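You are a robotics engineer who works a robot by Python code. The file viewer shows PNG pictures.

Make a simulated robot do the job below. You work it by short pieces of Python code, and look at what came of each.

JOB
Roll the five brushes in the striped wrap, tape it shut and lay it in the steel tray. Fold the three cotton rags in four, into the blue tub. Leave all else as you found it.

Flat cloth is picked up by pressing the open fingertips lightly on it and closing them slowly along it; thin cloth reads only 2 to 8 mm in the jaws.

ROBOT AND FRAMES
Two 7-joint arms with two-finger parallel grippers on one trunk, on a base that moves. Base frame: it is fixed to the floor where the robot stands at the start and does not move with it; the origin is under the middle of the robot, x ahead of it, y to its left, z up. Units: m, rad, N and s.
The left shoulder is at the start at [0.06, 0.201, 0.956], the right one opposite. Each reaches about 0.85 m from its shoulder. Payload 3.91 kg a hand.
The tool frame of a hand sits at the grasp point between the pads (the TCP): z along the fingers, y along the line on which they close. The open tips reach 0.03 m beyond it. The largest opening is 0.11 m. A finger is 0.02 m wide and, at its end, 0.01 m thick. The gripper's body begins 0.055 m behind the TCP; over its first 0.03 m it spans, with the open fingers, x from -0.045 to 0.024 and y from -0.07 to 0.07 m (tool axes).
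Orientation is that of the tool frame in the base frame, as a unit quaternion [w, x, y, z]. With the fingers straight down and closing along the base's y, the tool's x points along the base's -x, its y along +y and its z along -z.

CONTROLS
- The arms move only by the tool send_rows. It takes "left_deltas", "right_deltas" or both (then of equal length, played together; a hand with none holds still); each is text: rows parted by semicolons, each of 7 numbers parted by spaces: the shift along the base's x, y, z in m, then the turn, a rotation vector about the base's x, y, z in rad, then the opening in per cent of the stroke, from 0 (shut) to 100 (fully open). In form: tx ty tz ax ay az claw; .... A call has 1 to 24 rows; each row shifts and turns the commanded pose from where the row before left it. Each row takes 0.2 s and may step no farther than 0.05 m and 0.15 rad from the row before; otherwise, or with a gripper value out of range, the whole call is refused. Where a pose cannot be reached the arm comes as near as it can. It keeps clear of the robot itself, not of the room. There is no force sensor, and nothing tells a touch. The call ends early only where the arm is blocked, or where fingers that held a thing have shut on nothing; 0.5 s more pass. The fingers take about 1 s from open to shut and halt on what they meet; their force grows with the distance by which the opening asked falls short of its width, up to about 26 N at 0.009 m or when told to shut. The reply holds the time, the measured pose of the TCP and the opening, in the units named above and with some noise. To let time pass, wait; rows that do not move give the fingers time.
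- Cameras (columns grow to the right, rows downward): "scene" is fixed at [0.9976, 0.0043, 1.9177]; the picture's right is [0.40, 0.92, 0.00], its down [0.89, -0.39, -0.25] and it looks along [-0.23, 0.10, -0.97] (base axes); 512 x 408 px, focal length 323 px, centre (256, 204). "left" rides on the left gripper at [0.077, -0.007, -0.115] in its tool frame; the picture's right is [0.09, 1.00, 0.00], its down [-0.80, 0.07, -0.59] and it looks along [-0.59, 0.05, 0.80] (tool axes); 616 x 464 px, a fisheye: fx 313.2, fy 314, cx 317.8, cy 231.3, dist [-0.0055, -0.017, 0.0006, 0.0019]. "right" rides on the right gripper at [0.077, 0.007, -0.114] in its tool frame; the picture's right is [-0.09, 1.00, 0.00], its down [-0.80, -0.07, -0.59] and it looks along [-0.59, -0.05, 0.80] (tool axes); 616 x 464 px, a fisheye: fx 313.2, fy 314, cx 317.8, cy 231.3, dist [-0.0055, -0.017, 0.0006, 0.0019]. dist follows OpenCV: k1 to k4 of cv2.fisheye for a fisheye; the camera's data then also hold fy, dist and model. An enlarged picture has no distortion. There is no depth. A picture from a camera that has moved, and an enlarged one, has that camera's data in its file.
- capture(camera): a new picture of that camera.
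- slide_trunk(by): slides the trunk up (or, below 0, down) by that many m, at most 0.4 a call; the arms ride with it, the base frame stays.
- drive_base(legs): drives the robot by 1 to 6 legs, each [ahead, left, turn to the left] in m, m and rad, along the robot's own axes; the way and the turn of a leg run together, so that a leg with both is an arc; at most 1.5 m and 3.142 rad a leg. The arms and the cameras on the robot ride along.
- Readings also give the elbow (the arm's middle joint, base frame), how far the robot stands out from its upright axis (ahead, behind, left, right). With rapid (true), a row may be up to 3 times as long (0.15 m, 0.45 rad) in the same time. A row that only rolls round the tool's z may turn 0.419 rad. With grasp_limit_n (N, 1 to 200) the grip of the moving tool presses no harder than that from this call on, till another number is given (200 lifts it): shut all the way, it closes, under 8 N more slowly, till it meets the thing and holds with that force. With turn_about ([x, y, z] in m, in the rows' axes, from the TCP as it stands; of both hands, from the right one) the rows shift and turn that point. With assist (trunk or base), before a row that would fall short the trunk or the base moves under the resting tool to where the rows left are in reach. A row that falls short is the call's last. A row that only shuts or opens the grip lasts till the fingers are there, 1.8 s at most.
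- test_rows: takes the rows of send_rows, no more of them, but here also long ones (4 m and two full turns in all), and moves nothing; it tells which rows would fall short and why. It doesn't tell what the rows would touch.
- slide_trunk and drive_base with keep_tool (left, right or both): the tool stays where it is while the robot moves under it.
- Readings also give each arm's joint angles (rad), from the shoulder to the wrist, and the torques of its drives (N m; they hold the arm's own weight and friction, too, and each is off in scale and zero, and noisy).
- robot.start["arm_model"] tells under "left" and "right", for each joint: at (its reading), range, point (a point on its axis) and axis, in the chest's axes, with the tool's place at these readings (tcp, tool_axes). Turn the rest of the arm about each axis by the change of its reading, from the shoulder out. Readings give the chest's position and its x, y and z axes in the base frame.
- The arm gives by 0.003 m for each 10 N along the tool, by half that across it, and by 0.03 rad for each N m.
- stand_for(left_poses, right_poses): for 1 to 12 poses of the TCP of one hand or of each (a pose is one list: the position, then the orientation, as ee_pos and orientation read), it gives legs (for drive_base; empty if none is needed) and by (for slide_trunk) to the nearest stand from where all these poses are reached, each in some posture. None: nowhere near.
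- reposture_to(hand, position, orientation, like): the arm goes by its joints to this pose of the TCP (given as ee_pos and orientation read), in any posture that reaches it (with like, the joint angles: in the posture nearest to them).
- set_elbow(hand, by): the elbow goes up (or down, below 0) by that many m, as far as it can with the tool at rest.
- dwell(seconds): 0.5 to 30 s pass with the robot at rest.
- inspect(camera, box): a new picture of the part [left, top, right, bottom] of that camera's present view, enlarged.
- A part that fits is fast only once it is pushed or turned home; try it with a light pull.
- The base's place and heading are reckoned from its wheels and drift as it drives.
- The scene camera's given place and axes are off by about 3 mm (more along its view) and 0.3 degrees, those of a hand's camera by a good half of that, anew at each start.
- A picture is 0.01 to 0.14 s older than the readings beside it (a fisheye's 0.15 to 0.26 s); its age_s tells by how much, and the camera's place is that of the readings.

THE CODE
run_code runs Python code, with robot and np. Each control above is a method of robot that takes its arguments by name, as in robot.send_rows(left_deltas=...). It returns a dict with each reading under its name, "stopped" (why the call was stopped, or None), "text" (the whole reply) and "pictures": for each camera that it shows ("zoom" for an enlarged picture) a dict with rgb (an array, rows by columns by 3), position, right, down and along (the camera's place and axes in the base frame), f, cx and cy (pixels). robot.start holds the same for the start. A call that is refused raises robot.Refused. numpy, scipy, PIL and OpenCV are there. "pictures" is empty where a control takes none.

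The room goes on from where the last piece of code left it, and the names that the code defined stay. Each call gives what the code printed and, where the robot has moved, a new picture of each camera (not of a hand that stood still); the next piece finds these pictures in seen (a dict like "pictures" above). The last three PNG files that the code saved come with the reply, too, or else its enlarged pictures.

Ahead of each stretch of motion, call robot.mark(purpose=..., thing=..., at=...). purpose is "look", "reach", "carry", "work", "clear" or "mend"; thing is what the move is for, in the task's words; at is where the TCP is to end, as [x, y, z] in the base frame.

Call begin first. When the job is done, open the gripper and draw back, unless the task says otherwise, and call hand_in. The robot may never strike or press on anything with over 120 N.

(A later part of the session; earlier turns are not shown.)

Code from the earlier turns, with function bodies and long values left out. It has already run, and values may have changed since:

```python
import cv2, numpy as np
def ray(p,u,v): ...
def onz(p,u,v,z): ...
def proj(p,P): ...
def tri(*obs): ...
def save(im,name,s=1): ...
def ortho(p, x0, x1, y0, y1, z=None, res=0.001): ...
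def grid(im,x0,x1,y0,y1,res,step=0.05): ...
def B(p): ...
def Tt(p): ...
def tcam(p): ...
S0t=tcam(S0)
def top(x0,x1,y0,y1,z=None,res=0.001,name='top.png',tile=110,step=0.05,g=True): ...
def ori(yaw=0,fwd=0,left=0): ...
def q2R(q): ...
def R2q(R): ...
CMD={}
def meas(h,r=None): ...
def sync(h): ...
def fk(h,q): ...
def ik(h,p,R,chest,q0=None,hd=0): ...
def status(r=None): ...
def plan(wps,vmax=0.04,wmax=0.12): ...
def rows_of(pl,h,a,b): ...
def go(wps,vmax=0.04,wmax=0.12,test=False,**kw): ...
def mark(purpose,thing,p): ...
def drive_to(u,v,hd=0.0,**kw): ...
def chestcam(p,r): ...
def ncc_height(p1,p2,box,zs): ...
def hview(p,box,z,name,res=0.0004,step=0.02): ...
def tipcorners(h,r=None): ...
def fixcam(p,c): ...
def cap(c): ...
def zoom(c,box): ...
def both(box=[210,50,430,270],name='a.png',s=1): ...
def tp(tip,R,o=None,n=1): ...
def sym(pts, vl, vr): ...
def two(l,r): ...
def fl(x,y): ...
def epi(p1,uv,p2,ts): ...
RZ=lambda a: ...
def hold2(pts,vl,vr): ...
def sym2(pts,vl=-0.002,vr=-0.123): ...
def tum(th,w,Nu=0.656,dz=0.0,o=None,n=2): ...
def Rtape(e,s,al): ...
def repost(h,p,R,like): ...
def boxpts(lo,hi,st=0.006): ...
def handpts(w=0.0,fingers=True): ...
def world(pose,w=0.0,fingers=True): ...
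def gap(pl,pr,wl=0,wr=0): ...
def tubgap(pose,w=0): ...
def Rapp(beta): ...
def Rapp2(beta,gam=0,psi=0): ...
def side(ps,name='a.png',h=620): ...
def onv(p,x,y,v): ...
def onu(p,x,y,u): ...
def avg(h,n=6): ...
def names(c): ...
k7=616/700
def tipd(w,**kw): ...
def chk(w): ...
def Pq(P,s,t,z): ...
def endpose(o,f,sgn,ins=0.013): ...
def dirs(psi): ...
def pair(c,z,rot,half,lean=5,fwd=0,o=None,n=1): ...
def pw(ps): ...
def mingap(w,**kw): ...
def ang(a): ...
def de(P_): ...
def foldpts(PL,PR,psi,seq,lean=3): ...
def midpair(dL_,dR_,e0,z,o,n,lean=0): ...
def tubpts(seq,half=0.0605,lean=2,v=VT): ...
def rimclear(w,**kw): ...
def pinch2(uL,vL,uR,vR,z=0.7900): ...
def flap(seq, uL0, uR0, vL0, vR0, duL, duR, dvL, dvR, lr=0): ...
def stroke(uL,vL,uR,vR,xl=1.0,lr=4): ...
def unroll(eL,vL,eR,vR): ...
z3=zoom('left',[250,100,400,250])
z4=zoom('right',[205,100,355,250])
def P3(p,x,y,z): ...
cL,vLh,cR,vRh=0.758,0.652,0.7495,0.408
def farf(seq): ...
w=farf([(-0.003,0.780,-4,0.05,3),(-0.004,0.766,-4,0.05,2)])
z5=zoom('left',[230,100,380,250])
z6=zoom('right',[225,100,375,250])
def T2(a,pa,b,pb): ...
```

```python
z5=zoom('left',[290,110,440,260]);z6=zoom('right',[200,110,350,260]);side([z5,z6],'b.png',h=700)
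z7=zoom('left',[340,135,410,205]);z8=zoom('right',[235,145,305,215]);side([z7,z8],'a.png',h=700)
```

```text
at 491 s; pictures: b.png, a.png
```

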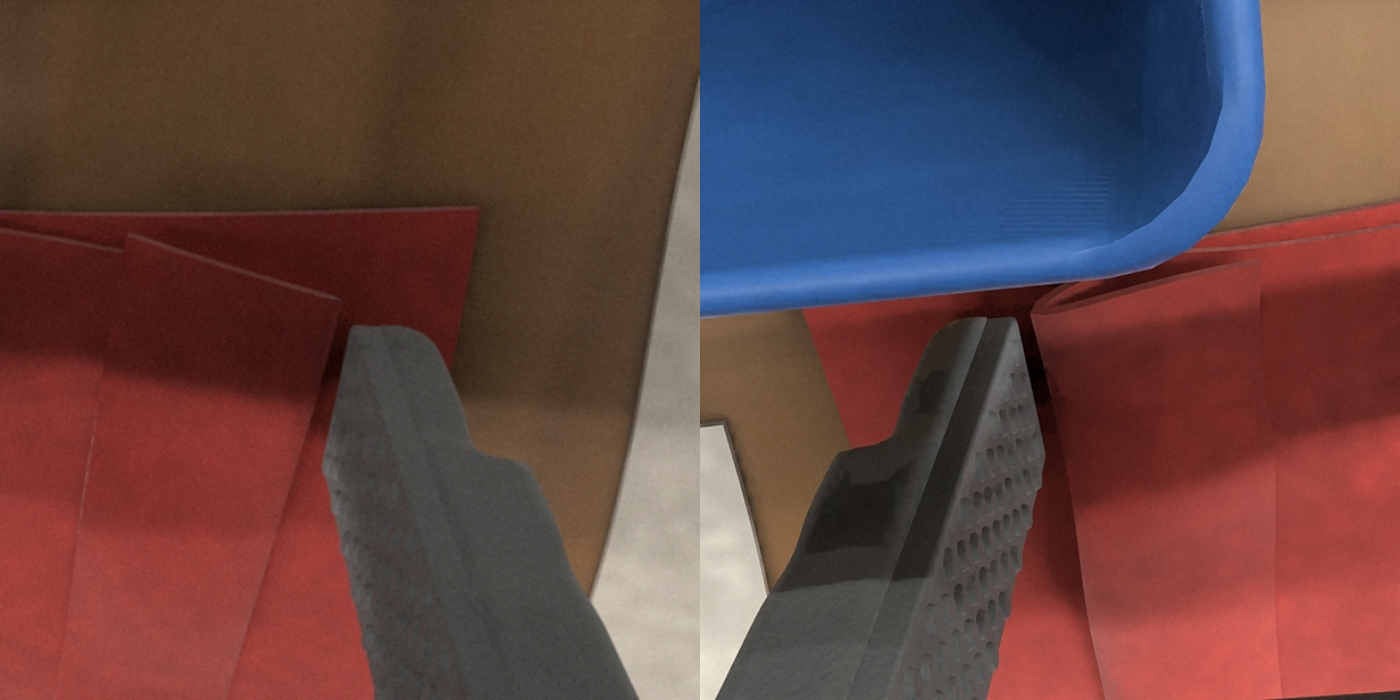

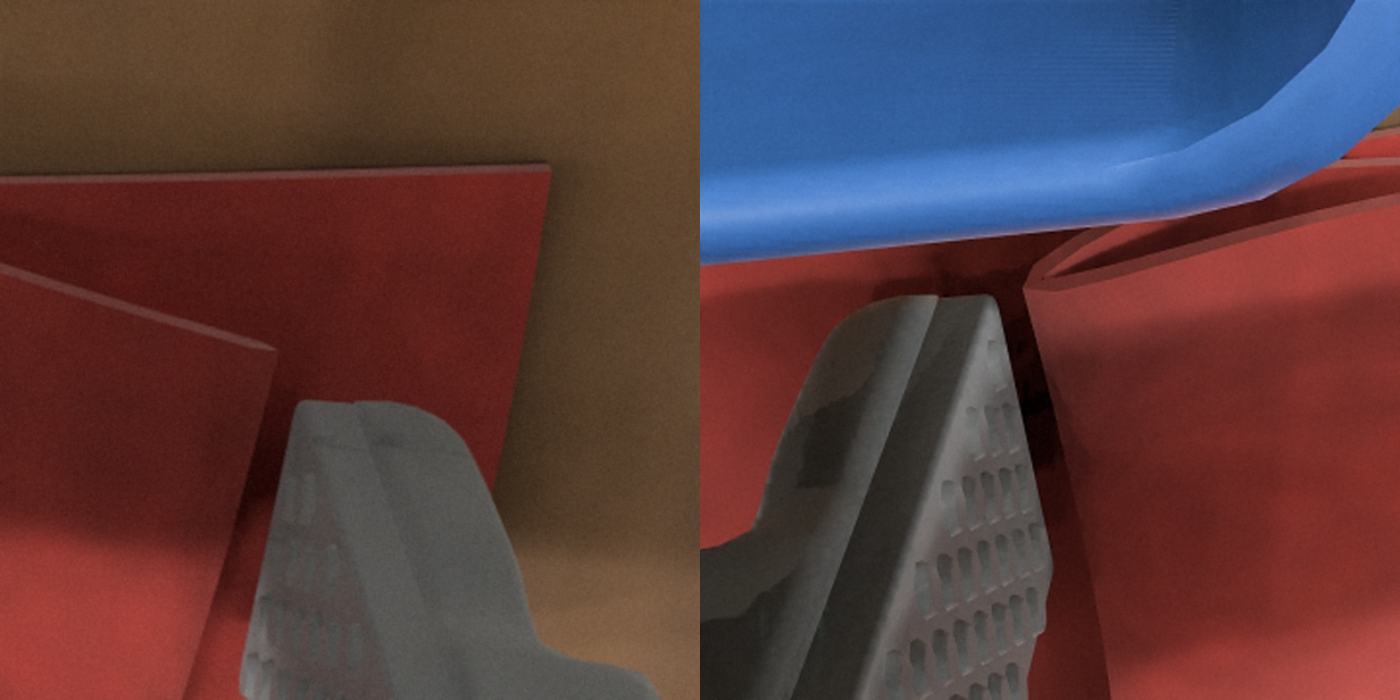

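```python
print('L bottom',P3(z5,479,208,0.763), 'crease',P3(z5,340,299,0.766),'tail',P3(z5,129,234,0.766))
print(T2(z3,(518,185),z5,(479,208)))
print('finger L inner tip corner', P3(z5,352,326,0.766),P3(z5,322,468,0.766))
print('finger R inner tip corner', P3(z6,318,319,0.766),P3(z6,346,455,0.766),'crease',P3(z6,331,313,0.767))
print(z3.get('age_s'),z5.get('age_s'), z3['position'],z5['position'])
```

```text
L bottom [0.768  0.6763 0.763 ] crease [0.7539 0.6646 0.766 ] tail [0.7283 0.6697 0.766 ]
(array([0.7677, 0.6762, 0.7646]), [0.0006, 0.0006])
finger L inner tip corner [0.7559 0.6613 0.766 ] [0.7559 0.6411 0.766 ]
finger R inner tip corner [0.7458 0.3985 0.766 ] [0.7458 0.4174 0.766 ] crease [0.7439 0.3975 0.767 ]
0.209 0.18 [0.7054 0.7337 0.9353] [0.7324 0.73   0.9122]
at 491 s; pictures: none, as the robot has not moved
```

```python
c_=proj(S0t,np.array([0.74,0.64,0.765]));print(c_)
s1=tcam(robot.inspect(camera='scene',box=[int(c_[0]-25),int(c_[1]-20),int(c_[0]+25),int(c_[1]+25)])['pictures']['zoom'])
side([s1],'a.png',h=900);print(s1['rgb'].shape)
```

```text
[395.7852  97.053 ]
(408, 512, 3)
at 491 s; pictures: a.png
```

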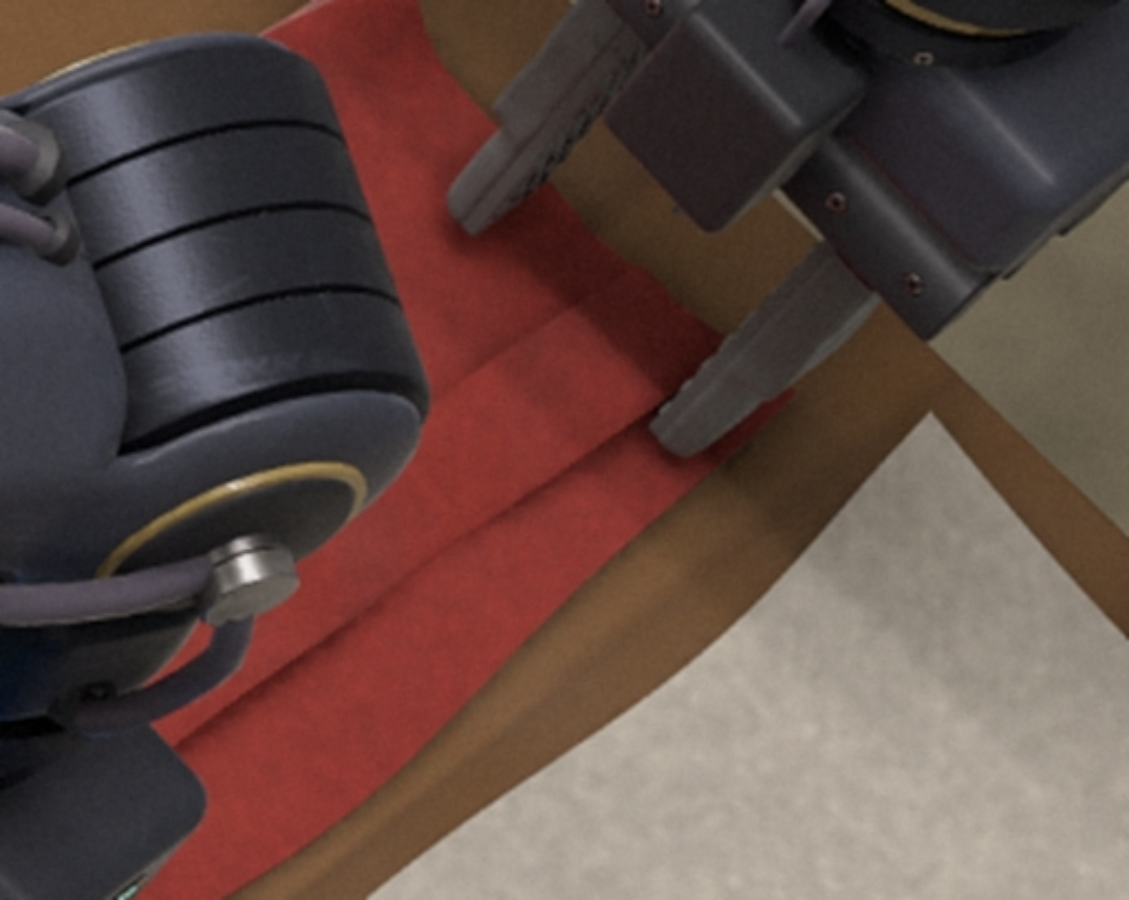

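```python
ks=408/900
print('bottom',tri((s1,795*ks,394*ks),(z5,479*k7,208*k7)))
print('tail',tri((s1,642*ks,265*ks),(z5,129*k7,234*k7)))
```

```text
bottom (array([0.7666, 0.6762, 0.7638]), [0.0012, 0.0012])
tail (array([0.7272, 0.6699, 0.7671]), [0.0012, 0.0012])
at 491 s; pictures: none, as the robot has not moved
```

```python
w=farf([(-0.004,0.766,-3,0.036,3),(-0.004,0.7648,-1.5,0.035,2),(-0.004,0.7648,-2,0.024,4)])
go(w);status()
z5=zoom('left',[265,125,375,235]);z6=zoom('right',[240,125,350,235]);side([z5,z6],'b.png',h=700)
```

```text
left p [0.7432 0.6513 0.7949] err [ 0.1 -0.7 -0.3] rerr [-0.2 -0.2  0.1] w 0.0235 q [ 0.44  0.65  0.07  1.48 -0.46  0.96 -1.69] tq [-6.17, -12.75, 2.3, -4.3, -0.04, 0.0, 0.1]
right p [0.7339 0.4079 0.7945] err [-0.6 -0.1 -0.7] rerr [-0.2 -0.3  0.1] w 0.0238 q [-0.4   1.32  0.64  1.06 -0.92  1.3  -0.43] tq [-5.51, -19.75, 4.67, -3.66, 0.01, -0.1, -0.02]
chest [0.255  0.2477 0.9656] hd -0.0013 t 493.1 stopped None
at 493 s; pictures: scene, right, left, b.png
```

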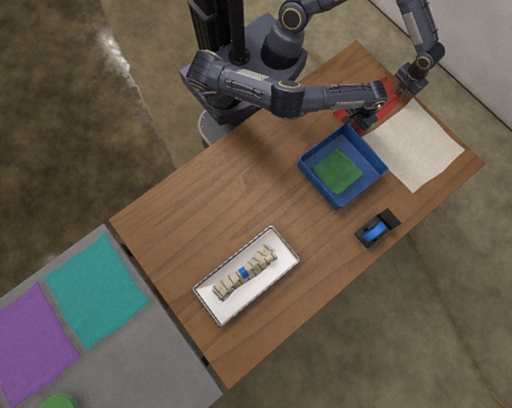

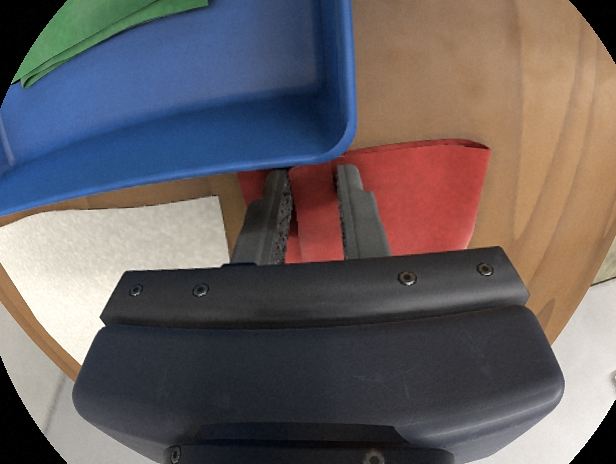

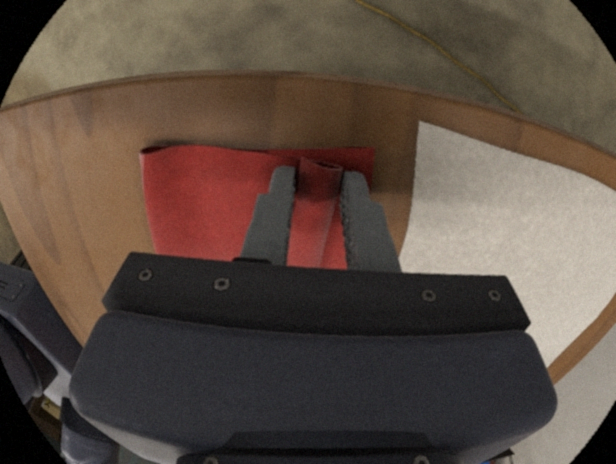

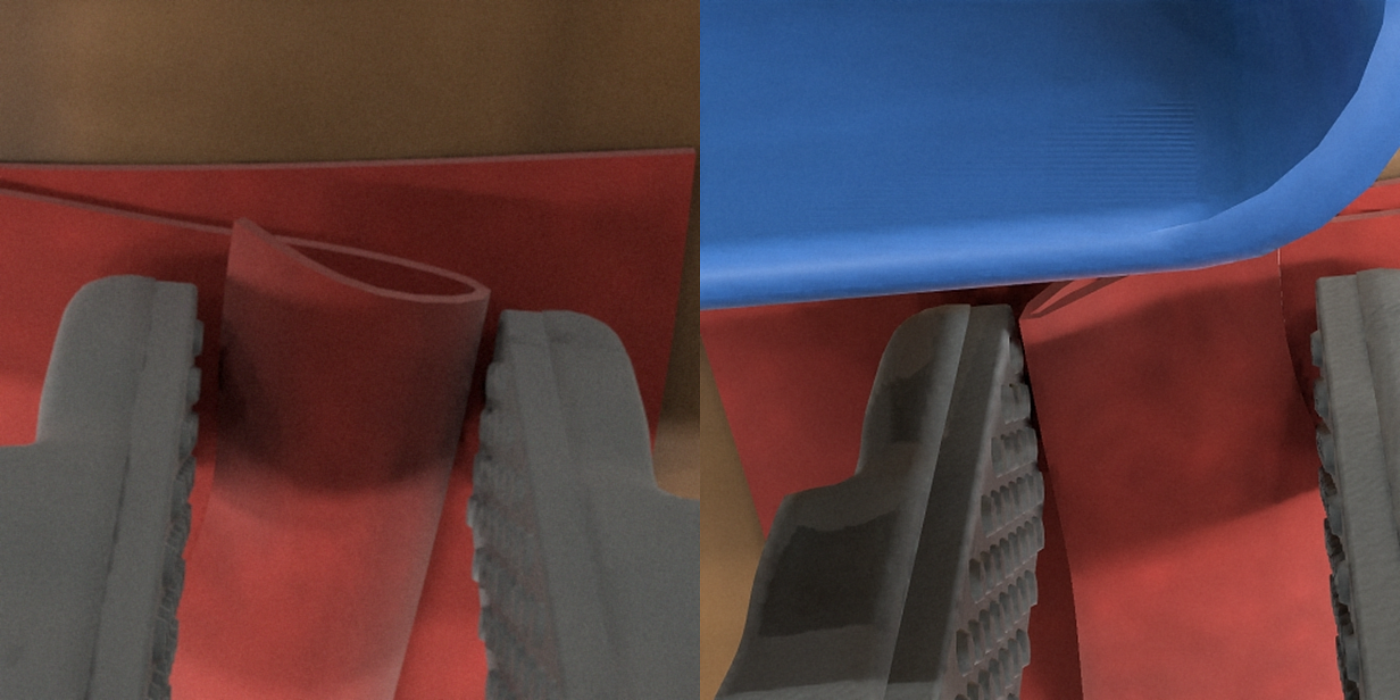

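```python
z7=zoom('right',[285,150,365,230]);z8=zoom('right',[270,190,360,280]);side([z7,z8],'a.png',h=700)
```

```text
at 493 s; pictures: a.png
```

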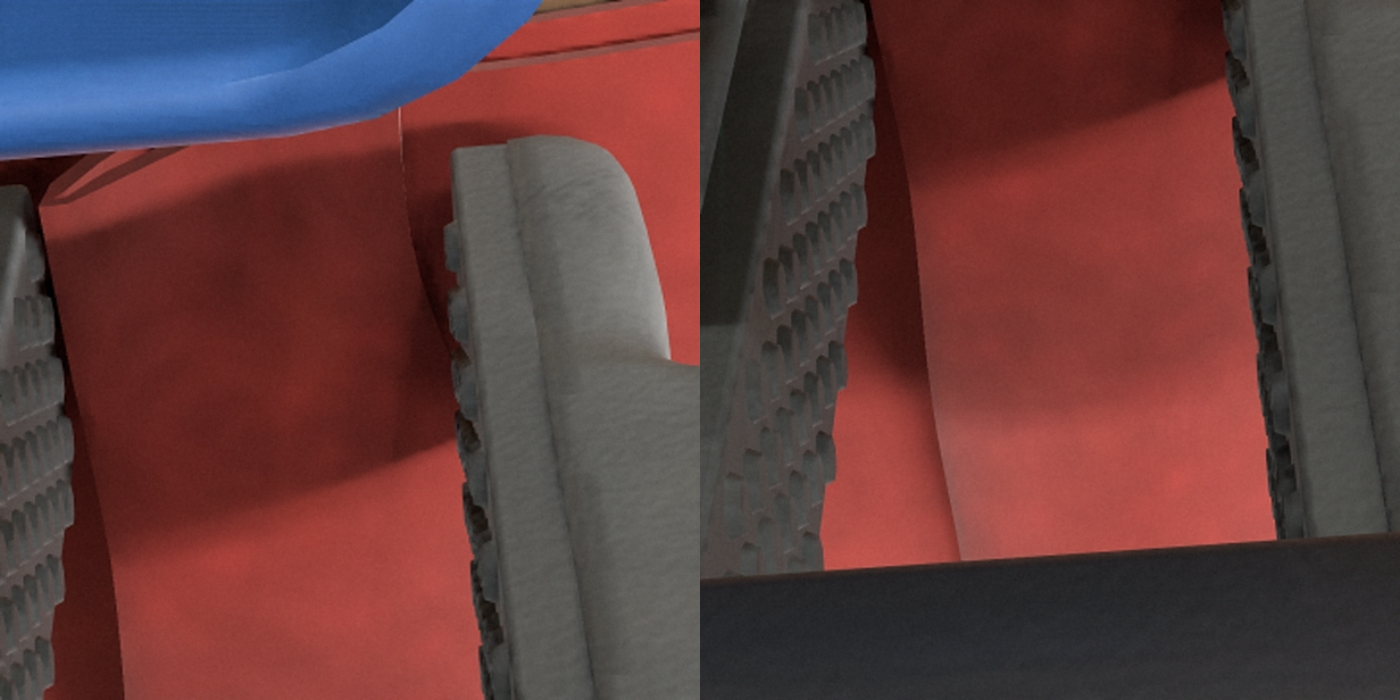

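```python
H0={h:CMD[h][0].copy() for h in CMD}
def rel(seq,ex={'left':0,'right':0.004}):
    return {h:[(H0[h]+[du+ex[h],0,dz],None,o_,n_) for du,dz,o_,n_ in seq] for h in ('left','right')}
go(rel([(0.002,-0.0008,None,2),(0.005,0.010,None,4)]));status()
z5=zoom('left',[265,125,375,235]);z6=zoom('right',[255,135,365,245]);side([z5,z6],'b.png',h=700)
```

```text
left p [0.7485 0.6514 0.8051] err [ 0.4 -0.6 -0.1] rerr [-0.2 -0.2  0.1] w 0.0235 q [ 0.43  0.65  0.07  1.45 -0.46  0.99 -1.69] tq [-6.0, -13.44, 2.73, -4.19, 0.02, 0.03, -0.06]
right p [0.7435 0.4079 0.805 ] err [-0.1 -0.1 -0.2] rerr [-0.1 -0.4  0.1] w 0.0238 q [-0.4   1.32  0.64  1.02 -0.9   1.33 -0.47] tq [-5.7, -19.38, 4.79, -4.23, 0.04, -0.02, -0.05]
chest [0.255  0.2477 0.9656] hd -0.0013 t 494.7 stopped None
at 495 s; pictures: scene, right, left, b.png
```

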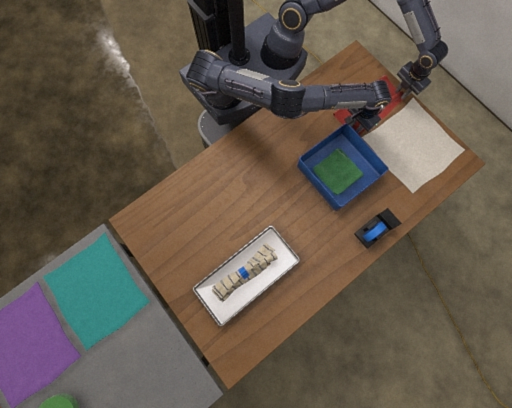

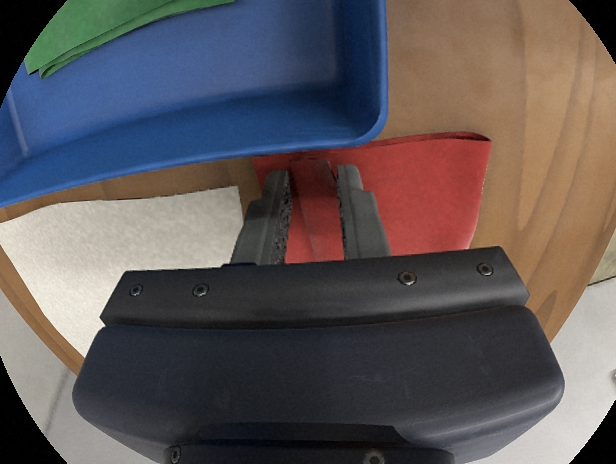

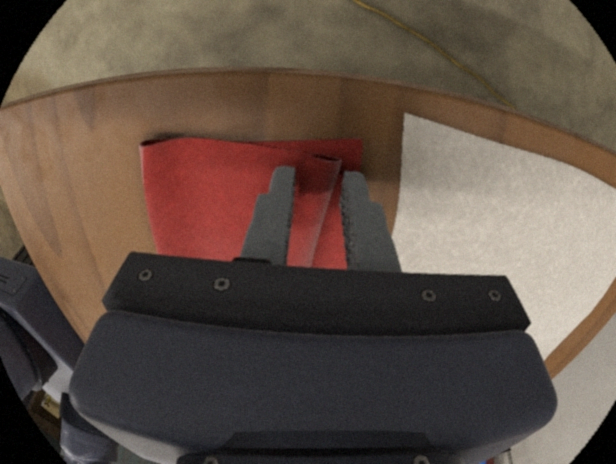

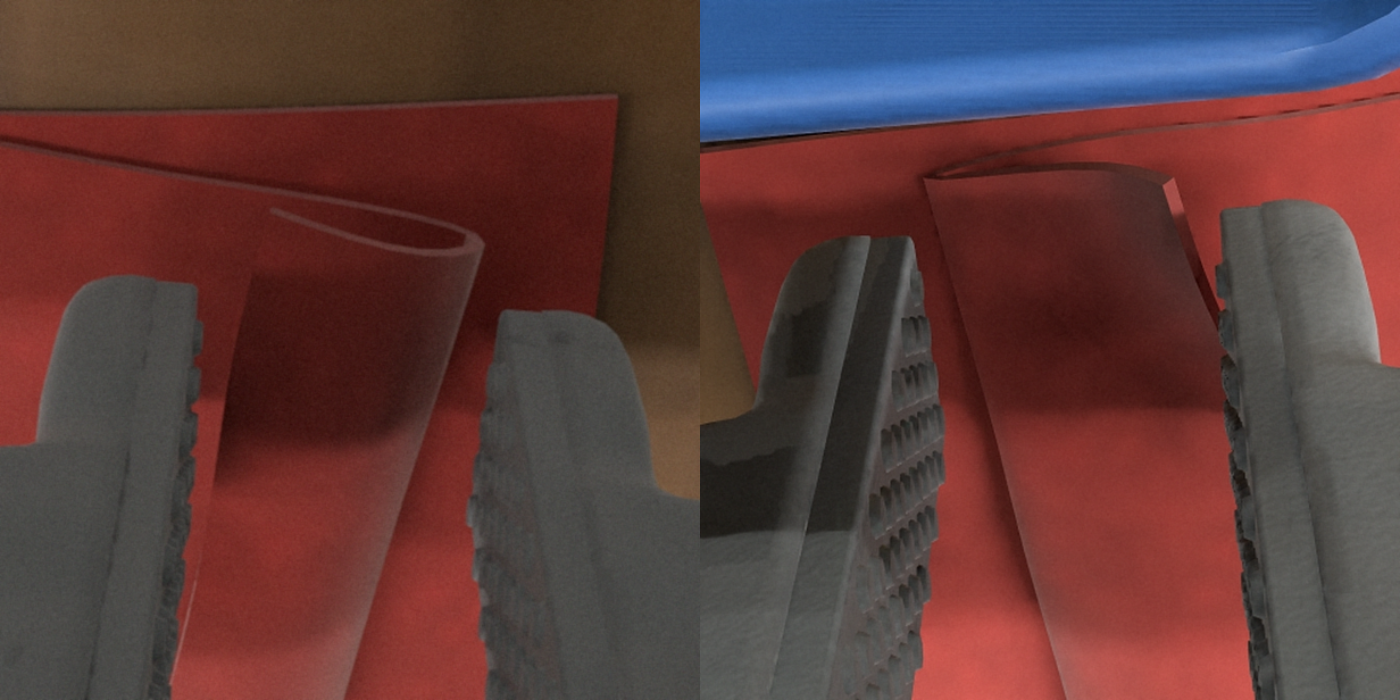

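```python
print('L tail',P3(z5,271,209,0.767),P3(z5,222,400,0.767),'crease',P3(z5,485,243,0.768),P3(z5,425,420,0.768))
for z in (0.767,0.772,0.777): print(z,'R tail',P3(z6,470,180,z),P3(z6,520,330,z),'crease',P3(z6,226,179,z),P3(z6,275,380,z))
c_=proj(S0t,np.array([0.74,0.53,0.765]));print(c_)
s1=tcam(robot.inspect(camera='scene',box=[int(c_[0]-45),int(c_[1]-36),int(c_[0]+45),int(c_[1]+36)])['pictures']['zoom'])
z7=zoom('right',[295,145,365,215])
side([s1,z7],'a.png',h=700)
```

```text
L tail [0.7403 0.6644 0.767 ] [0.7371 0.6457 0.767 ] crease [0.7587 0.6636 0.768 ] [0.7556 0.6461 0.768 ]
0.767 R tail [0.7334 0.3982 0.767 ] [0.7298 0.413  0.767 ] crease [0.754  0.3961 0.767 ] [0.7523 0.4157 0.767 ]
0.772 R tail [0.7335 0.396  0.772 ] [0.7301 0.4103 0.772 ] crease [0.7535 0.3939 0.772 ] [0.7519 0.413  0.772 ]
0.777 R tail [0.7337 0.3938 0.777 ] [0.7304 0.4076 0.777 ] crease [0.753  0.3918 0.777 ] [0.7514 0.4102 0.777 ]
[375.9428 112.4522]
at 495 s; pictures: a.png
```

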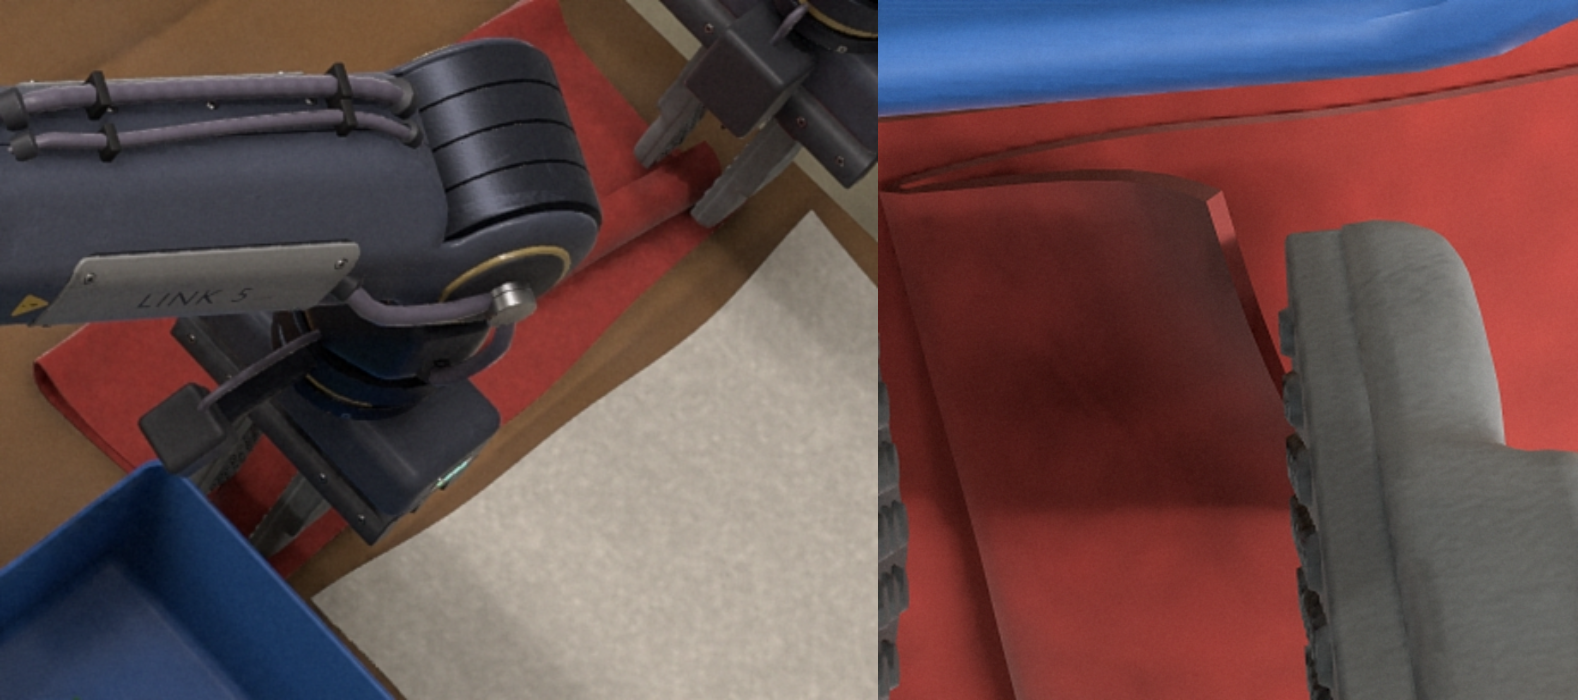

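```python
def nearf(h,u,v,z,f_,o_,n_,lean=0):
    R_=ori(-90 if h=='left' else 90,f_,lean);a=np.radians(f_)
    off={'left':-0.0015,'right':0.0}[h]
    return tp((u+off+o_/2*np.cos(a),v,z+o_/2*np.sin(a)),R_,o_,n_)
wl=[nearf('left',0.728,0.652,0.772,5,0.045,3),nearf('left',0.729,0.652,0.7652,5,0.045,2),nearf('left',0.741,0.652,0.7652,5,0.045,3),nearf('left',0.750,0.652,0.770,5,0.045,3)]
wr=[nearf('right',0.718,0.402,0.772,5,0.045,3),nearf('right',0.719,0.402,0.7655,5,0.045,2),nearf('right',0.734,0.402,0.7655,5,0.045,3),nearf('right',0.744,0.402,0.770,5,0.045,3)]
w=two(wl,wr);print(rimclear(w))
go(w);status()
z5=zoom('left',[235,125,365,255]);z6=zoom('right',[265,125,395,255]);side([z5,z6],'b.png',h=700)
```

```text
0.0167
left p [0.7692 0.6512 0.801 ] err [ 0.9 -0.8 -0.8] rerr [-0.   0.1  0.1] w 0.0452 q [ 0.44  0.65  0.09  1.47 -0.46  0.86 -1.69] tq [-5.94, -13.35, 2.4, -4.4, -0.06, -0.29, 0.0]
right p [0.7634 0.4019 0.8013] err [-0.4 -0.1 -0.5] rerr [0.1 0.2 0.2] w 0.0449 q [-0.4   1.29  0.59  1.06 -0.97  1.24 -0.44] tq [-5.72, -19.59, 4.59, -4.48, -0.08, -0.07, -0.1]
chest [0.2549 0.2476 0.9656] hd -0.0013 t 497.2 stopped None
at 497 s; pictures: scene, right, left, b.png
```

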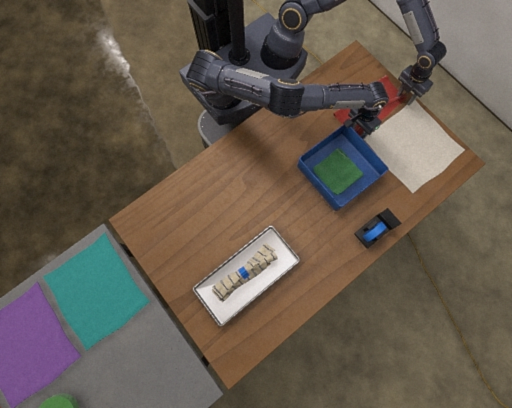

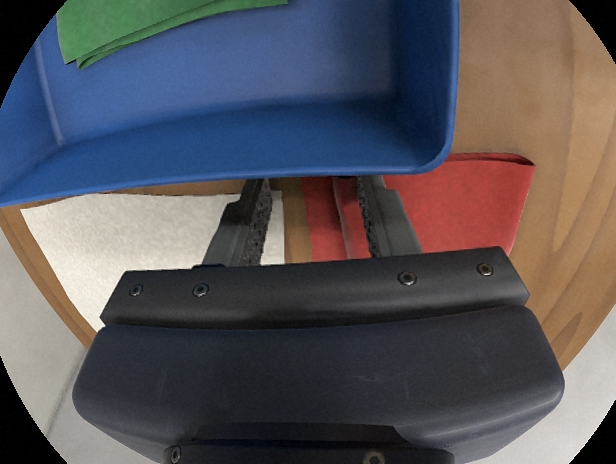

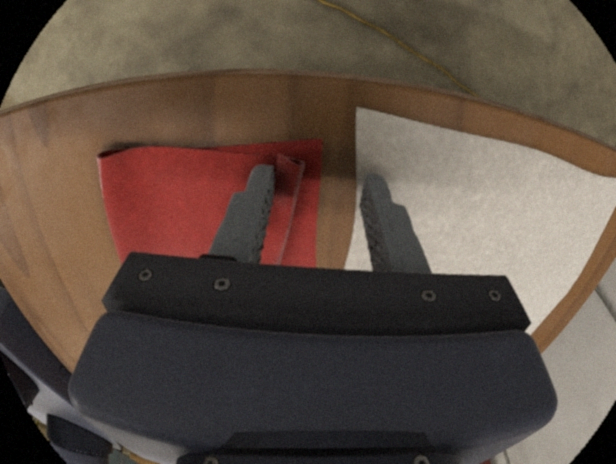

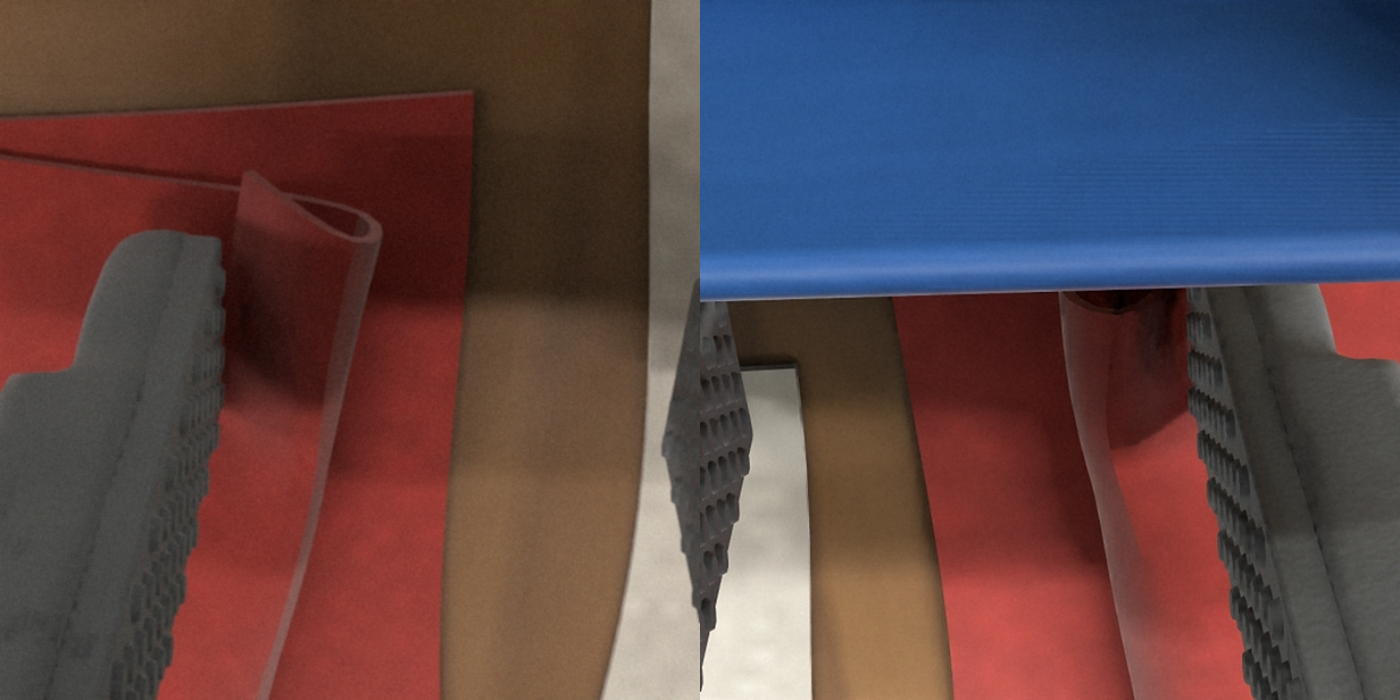

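```python
z7=zoom('left',[255,140,325,210]);z8=zoom('right',[315,165,395,245]);side([z7,z8],'a.png',h=700)
c_=proj(S0t,np.array([0.74,0.53,0.765]))
s1=tcam(robot.inspect(camera='scene',box=[int(c_[0]-45),int(c_[1]-36),int(c_[0]+45),int(c_[1]+36)])['pictures']['zoom'])
side([s1],'c.png',h=900)
```

```text
at 497 s; pictures: a.png, c.png
```

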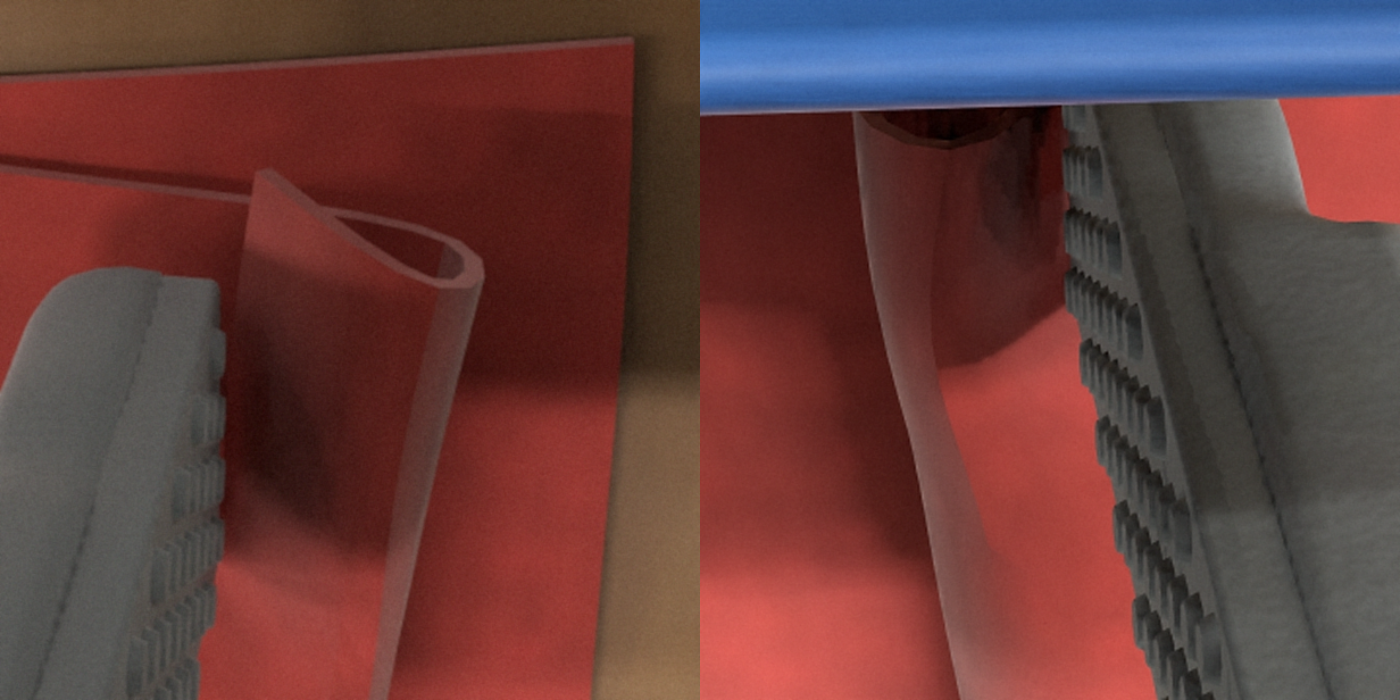

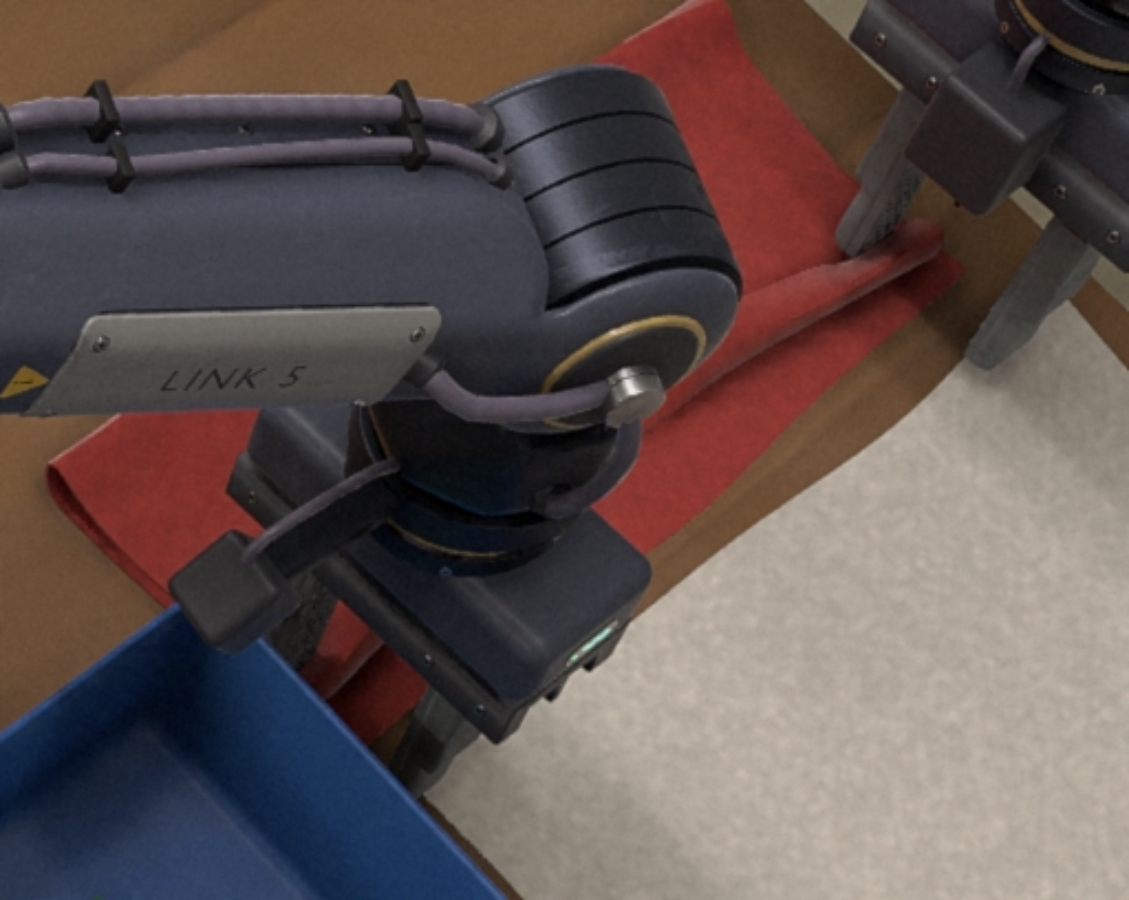

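```python
def ps(h,v,seq): return [nearf(h,u,v,z,f_,o_,n_) for u,z,f_,o_,n_ in seq]
wl=ps('left',0.650,[(0.745,0.768,5,0.045,1),(0.746,0.7652,5,0.045,1),(0.754,0.7652,5,0.045,3),(0.765,0.775,6,0.045,4)])
wr=ps('right',0.407,[(0.738,0.768,5,0.045,1),(0.739,0.7655,5,0.045,1),(0.748,0.7655,5,0.045,3),(0.759,0.775,6,0.045,4)])
go(two(wl,wr));status()
z5=zoom('left',[235,125,335,225]);z6=zoom('right',[295,135,395,235]);side([z5,z6],'b.png',h=700)
```

```text
left p [0.7842 0.6494 0.8065] err [ 1.5 -0.6 -0.7] rerr [ 0.  -0.1  0.1] w 0.0452 q [ 0.43  0.66  0.09  1.43 -0.46  0.87 -1.69] tq [-6.19, -13.75, 2.38, -4.31, -0.03, -0.24, 0.05]
right p [0.7785 0.4067 0.8071] err [ 0.2 -0.3 -0.1] rerr [0.1 0.  0.2] w 0.0449 q [-0.42  1.31  0.58  0.99 -0.97  1.26 -0.48] tq [-5.74, -19.87, 4.48, -4.54, -0.08, -0.02, -0.09]
chest [0.2549 0.2476 0.9656] hd -0.0013 t 499.5 stopped None
at 499 s; pictures: scene, right, left, b.png
```

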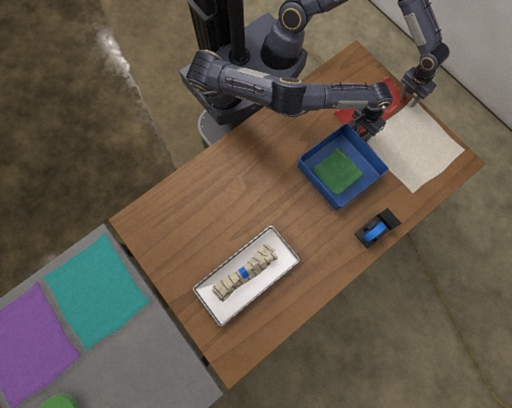

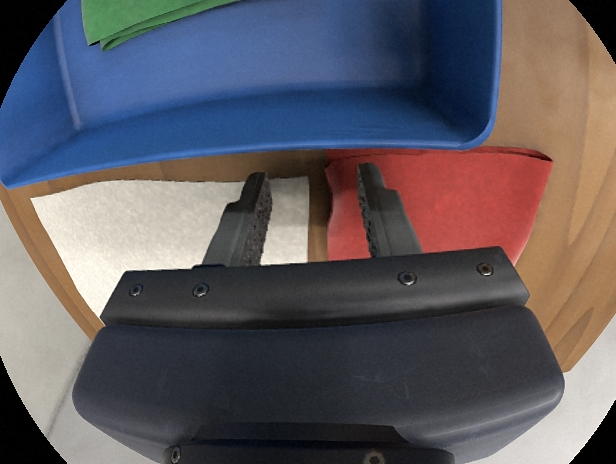

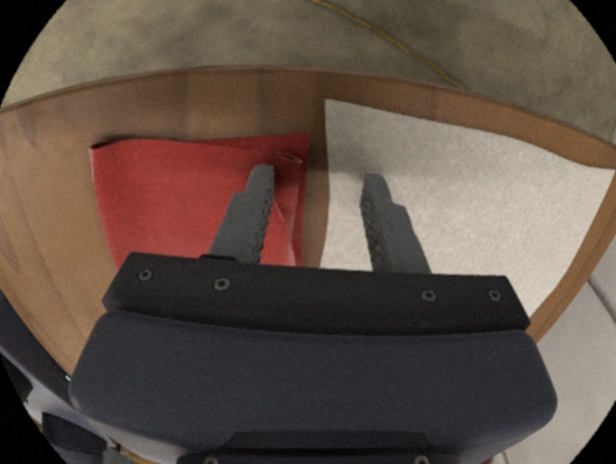

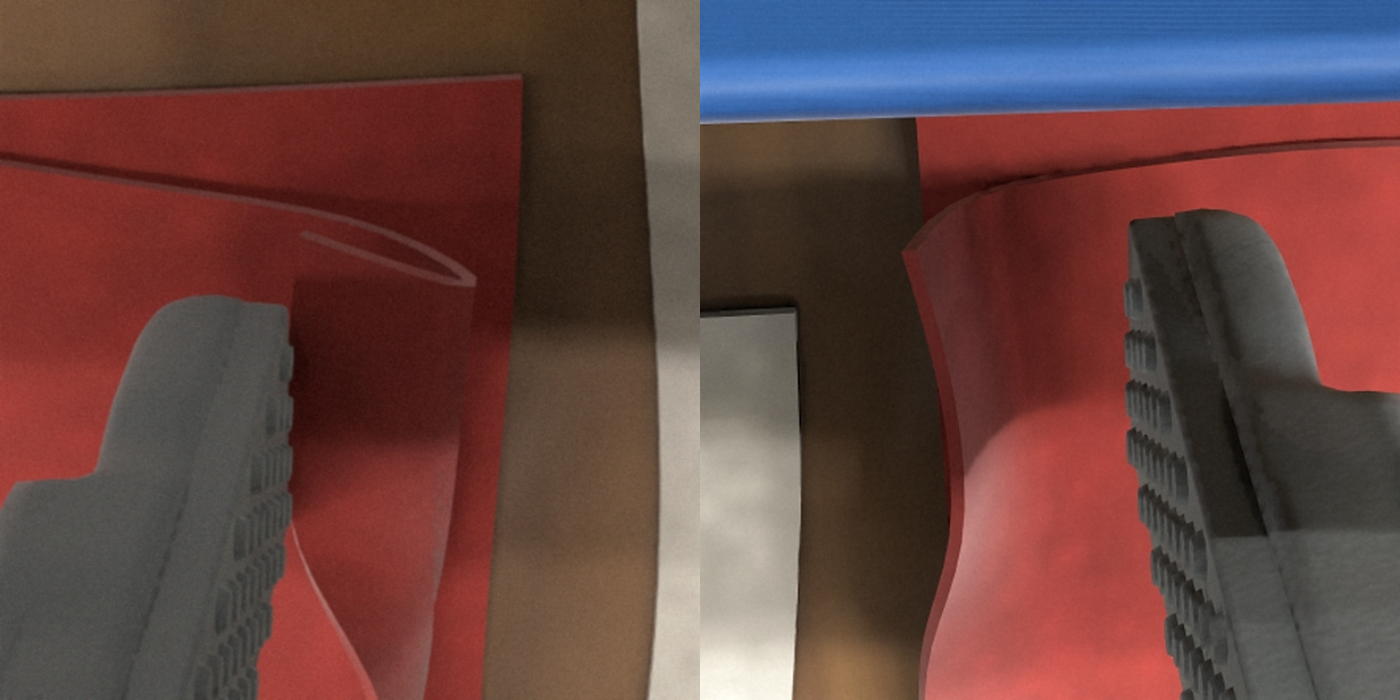

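```python
top(0.60,0.84,0.35,0.72,res=0.0004,name='c.png')
z7=zoom('left',[240,160,340,275]);side([z7],'a.png',h=700)
print('L tail corner',P3(z5,301,234,0.768),'crease',P3(z5,476,280,0.770),'bottom',P3(z5,522,75,0.763),'white',P3(z5,655,300,0.763))
print('R corner',P3(z6,203,250,0.772),'bottom edge',P3(z6,217,130,0.763),'white',P3(z6,96,310,0.763))
```

```text
L tail corner [0.7652 0.6622 0.768 ] crease [0.7788 0.6598 0.77  ] bottom [0.782  0.6738 0.763 ] white [0.7944 0.6556 0.763 ]
R corner [0.7758 0.3996 0.772 ] bottom edge [0.7751 0.3936 0.763 ] white [0.7864 0.409  0.763 ]
at 499 s; pictures: c.png, a.png
```

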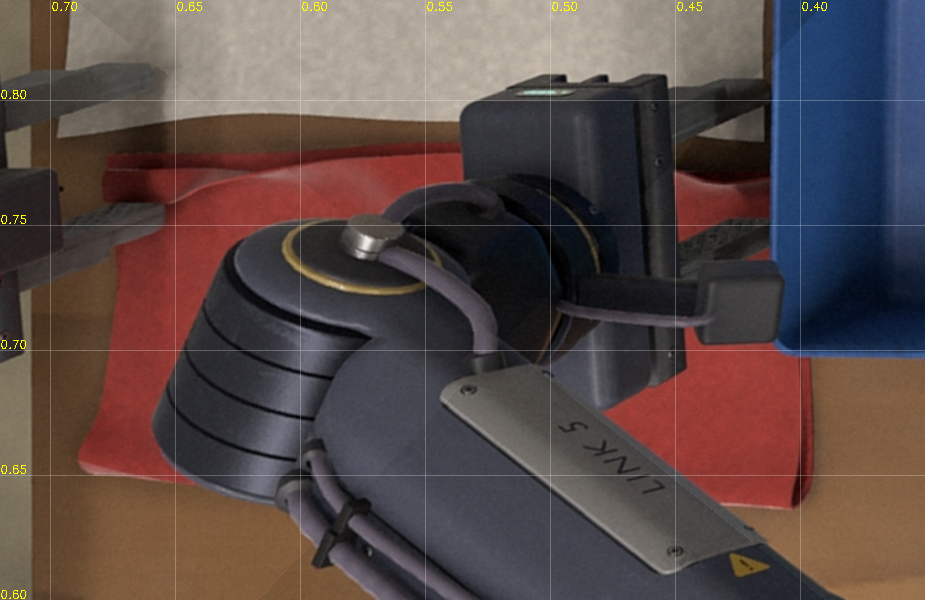

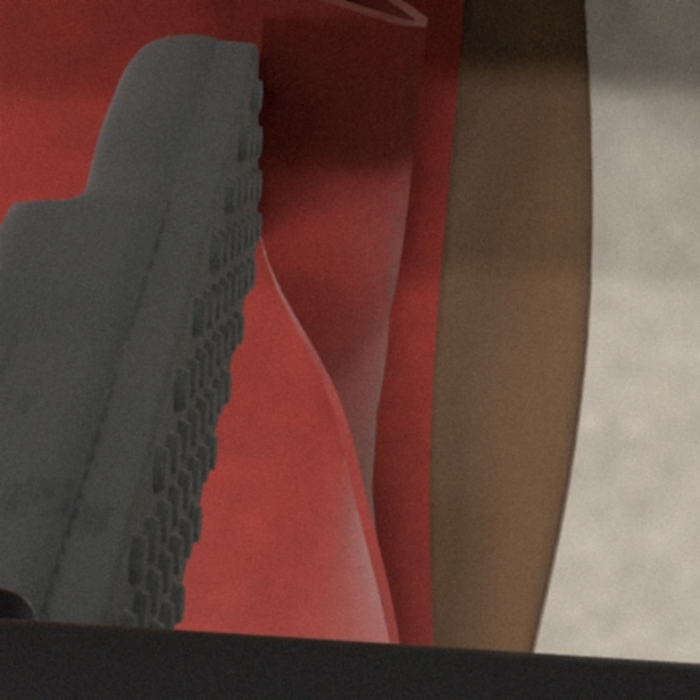

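```python
wl=[nearf('left',0.760,0.625,0.781,6,0.045,2),nearf('left',0.760,0.604,0.770,6,0.045,2),nearf('left',0.772,0.610,0.7685,6,0.045,2),nearf('left',0.778,0.635,0.7685,6,0.045,4),nearf('left',0.782,0.660,0.7685,6,0.045,4),nearf('left',0.798,0.662,0.769,6,0.045,2),nearf('left',0.795,0.655,0.80,3,0.05,2)]
wr=[nearf('right',0.765,0.409,0.769,6,0.045,2),nearf('right',0.777,0.412,0.7682,6,0.045,4),nearf('right',0.786,0.414,0.7682,6,0.045,3),nearf('right',0.78,0.416,0.80,3,0.05,4)]
go(two(wl,wr));status()
z5=zoom('left',[215,110,345,240]);z6=zoom('right',[285,110,415,240]);side([z5,z6],'b.png',h=700)
```

```text
Traceback (most recent call last):
  File "code224", line 4, in <module>
    go(two(wl,wr));status()
    ~~^^^^^^^^^^^^
  File "code7", line 73, in go
    pl=plan(wps,vmax,wmax);N=len(next(iter(pl.values()))[0])-1
  File "code7", line 57, in plan
    Ps=PchipInterpolator(Tp,np.vstack([P[0],P,P[-1]]))(ts)
       ~~~~~~~~~~~~~~~~~^^^^^^^^^^^^^^^^^^^^^^^^^^^^^^
ValueError: The length of `y` along `axis`=0 doesn't match the length of `x`
at 499 s; pictures: none, as the robot has not moved
```

```python
wr=[nearf('right',u,v,z,f_,o_,n_) for u,v,z,f_,o_,n_ in [(0.762,0.408,0.772,6,0.045,2),(0.766,0.409,0.769,6,0.045,2),(0.771,0.410,0.7684,6,0.045,2),(0.778,0.412,0.7684,6,0.045,4),(0.785,0.414,0.7684,6,0.045,4),(0.788,0.415,0.772,6,0.045,2),(0.78,0.42,0.80,3,0.05,2)]]
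go(two(wl,wr));status()
z5=zoom('left',[215,110,345,240]);z6=zoom('right',[285,110,415,240]);side([z5,z6],'b.png',h=700)
```

```text
left p [0.8178 0.6549 0.8309] err [ 0.9 -0.1 -0.4] rerr [-0.2  0.1  0.2] w 0.05 q [ 0.39  0.74  0.11  1.19 -0.44  1.08 -1.71] tq [-6.36, -14.65, 2.63, -4.38, -0.01, -0.21, 0.01]
right p [0.8027 0.4196 0.8309] err [-0.7 -0.4 -0.4] rerr [-0.1 -0.1  0.3] w 0.0496 q [-0.47  1.4   0.63  0.71 -0.94  1.42 -0.62] tq [-5.47, -21.55, 3.44, -4.15, -0.07, -0.17, -0.02]
chest [0.2551 0.2478 0.966 ] hd -0.0013 t 503.7 stopped None
at 504 s; pictures: scene, right, left, b.png
```

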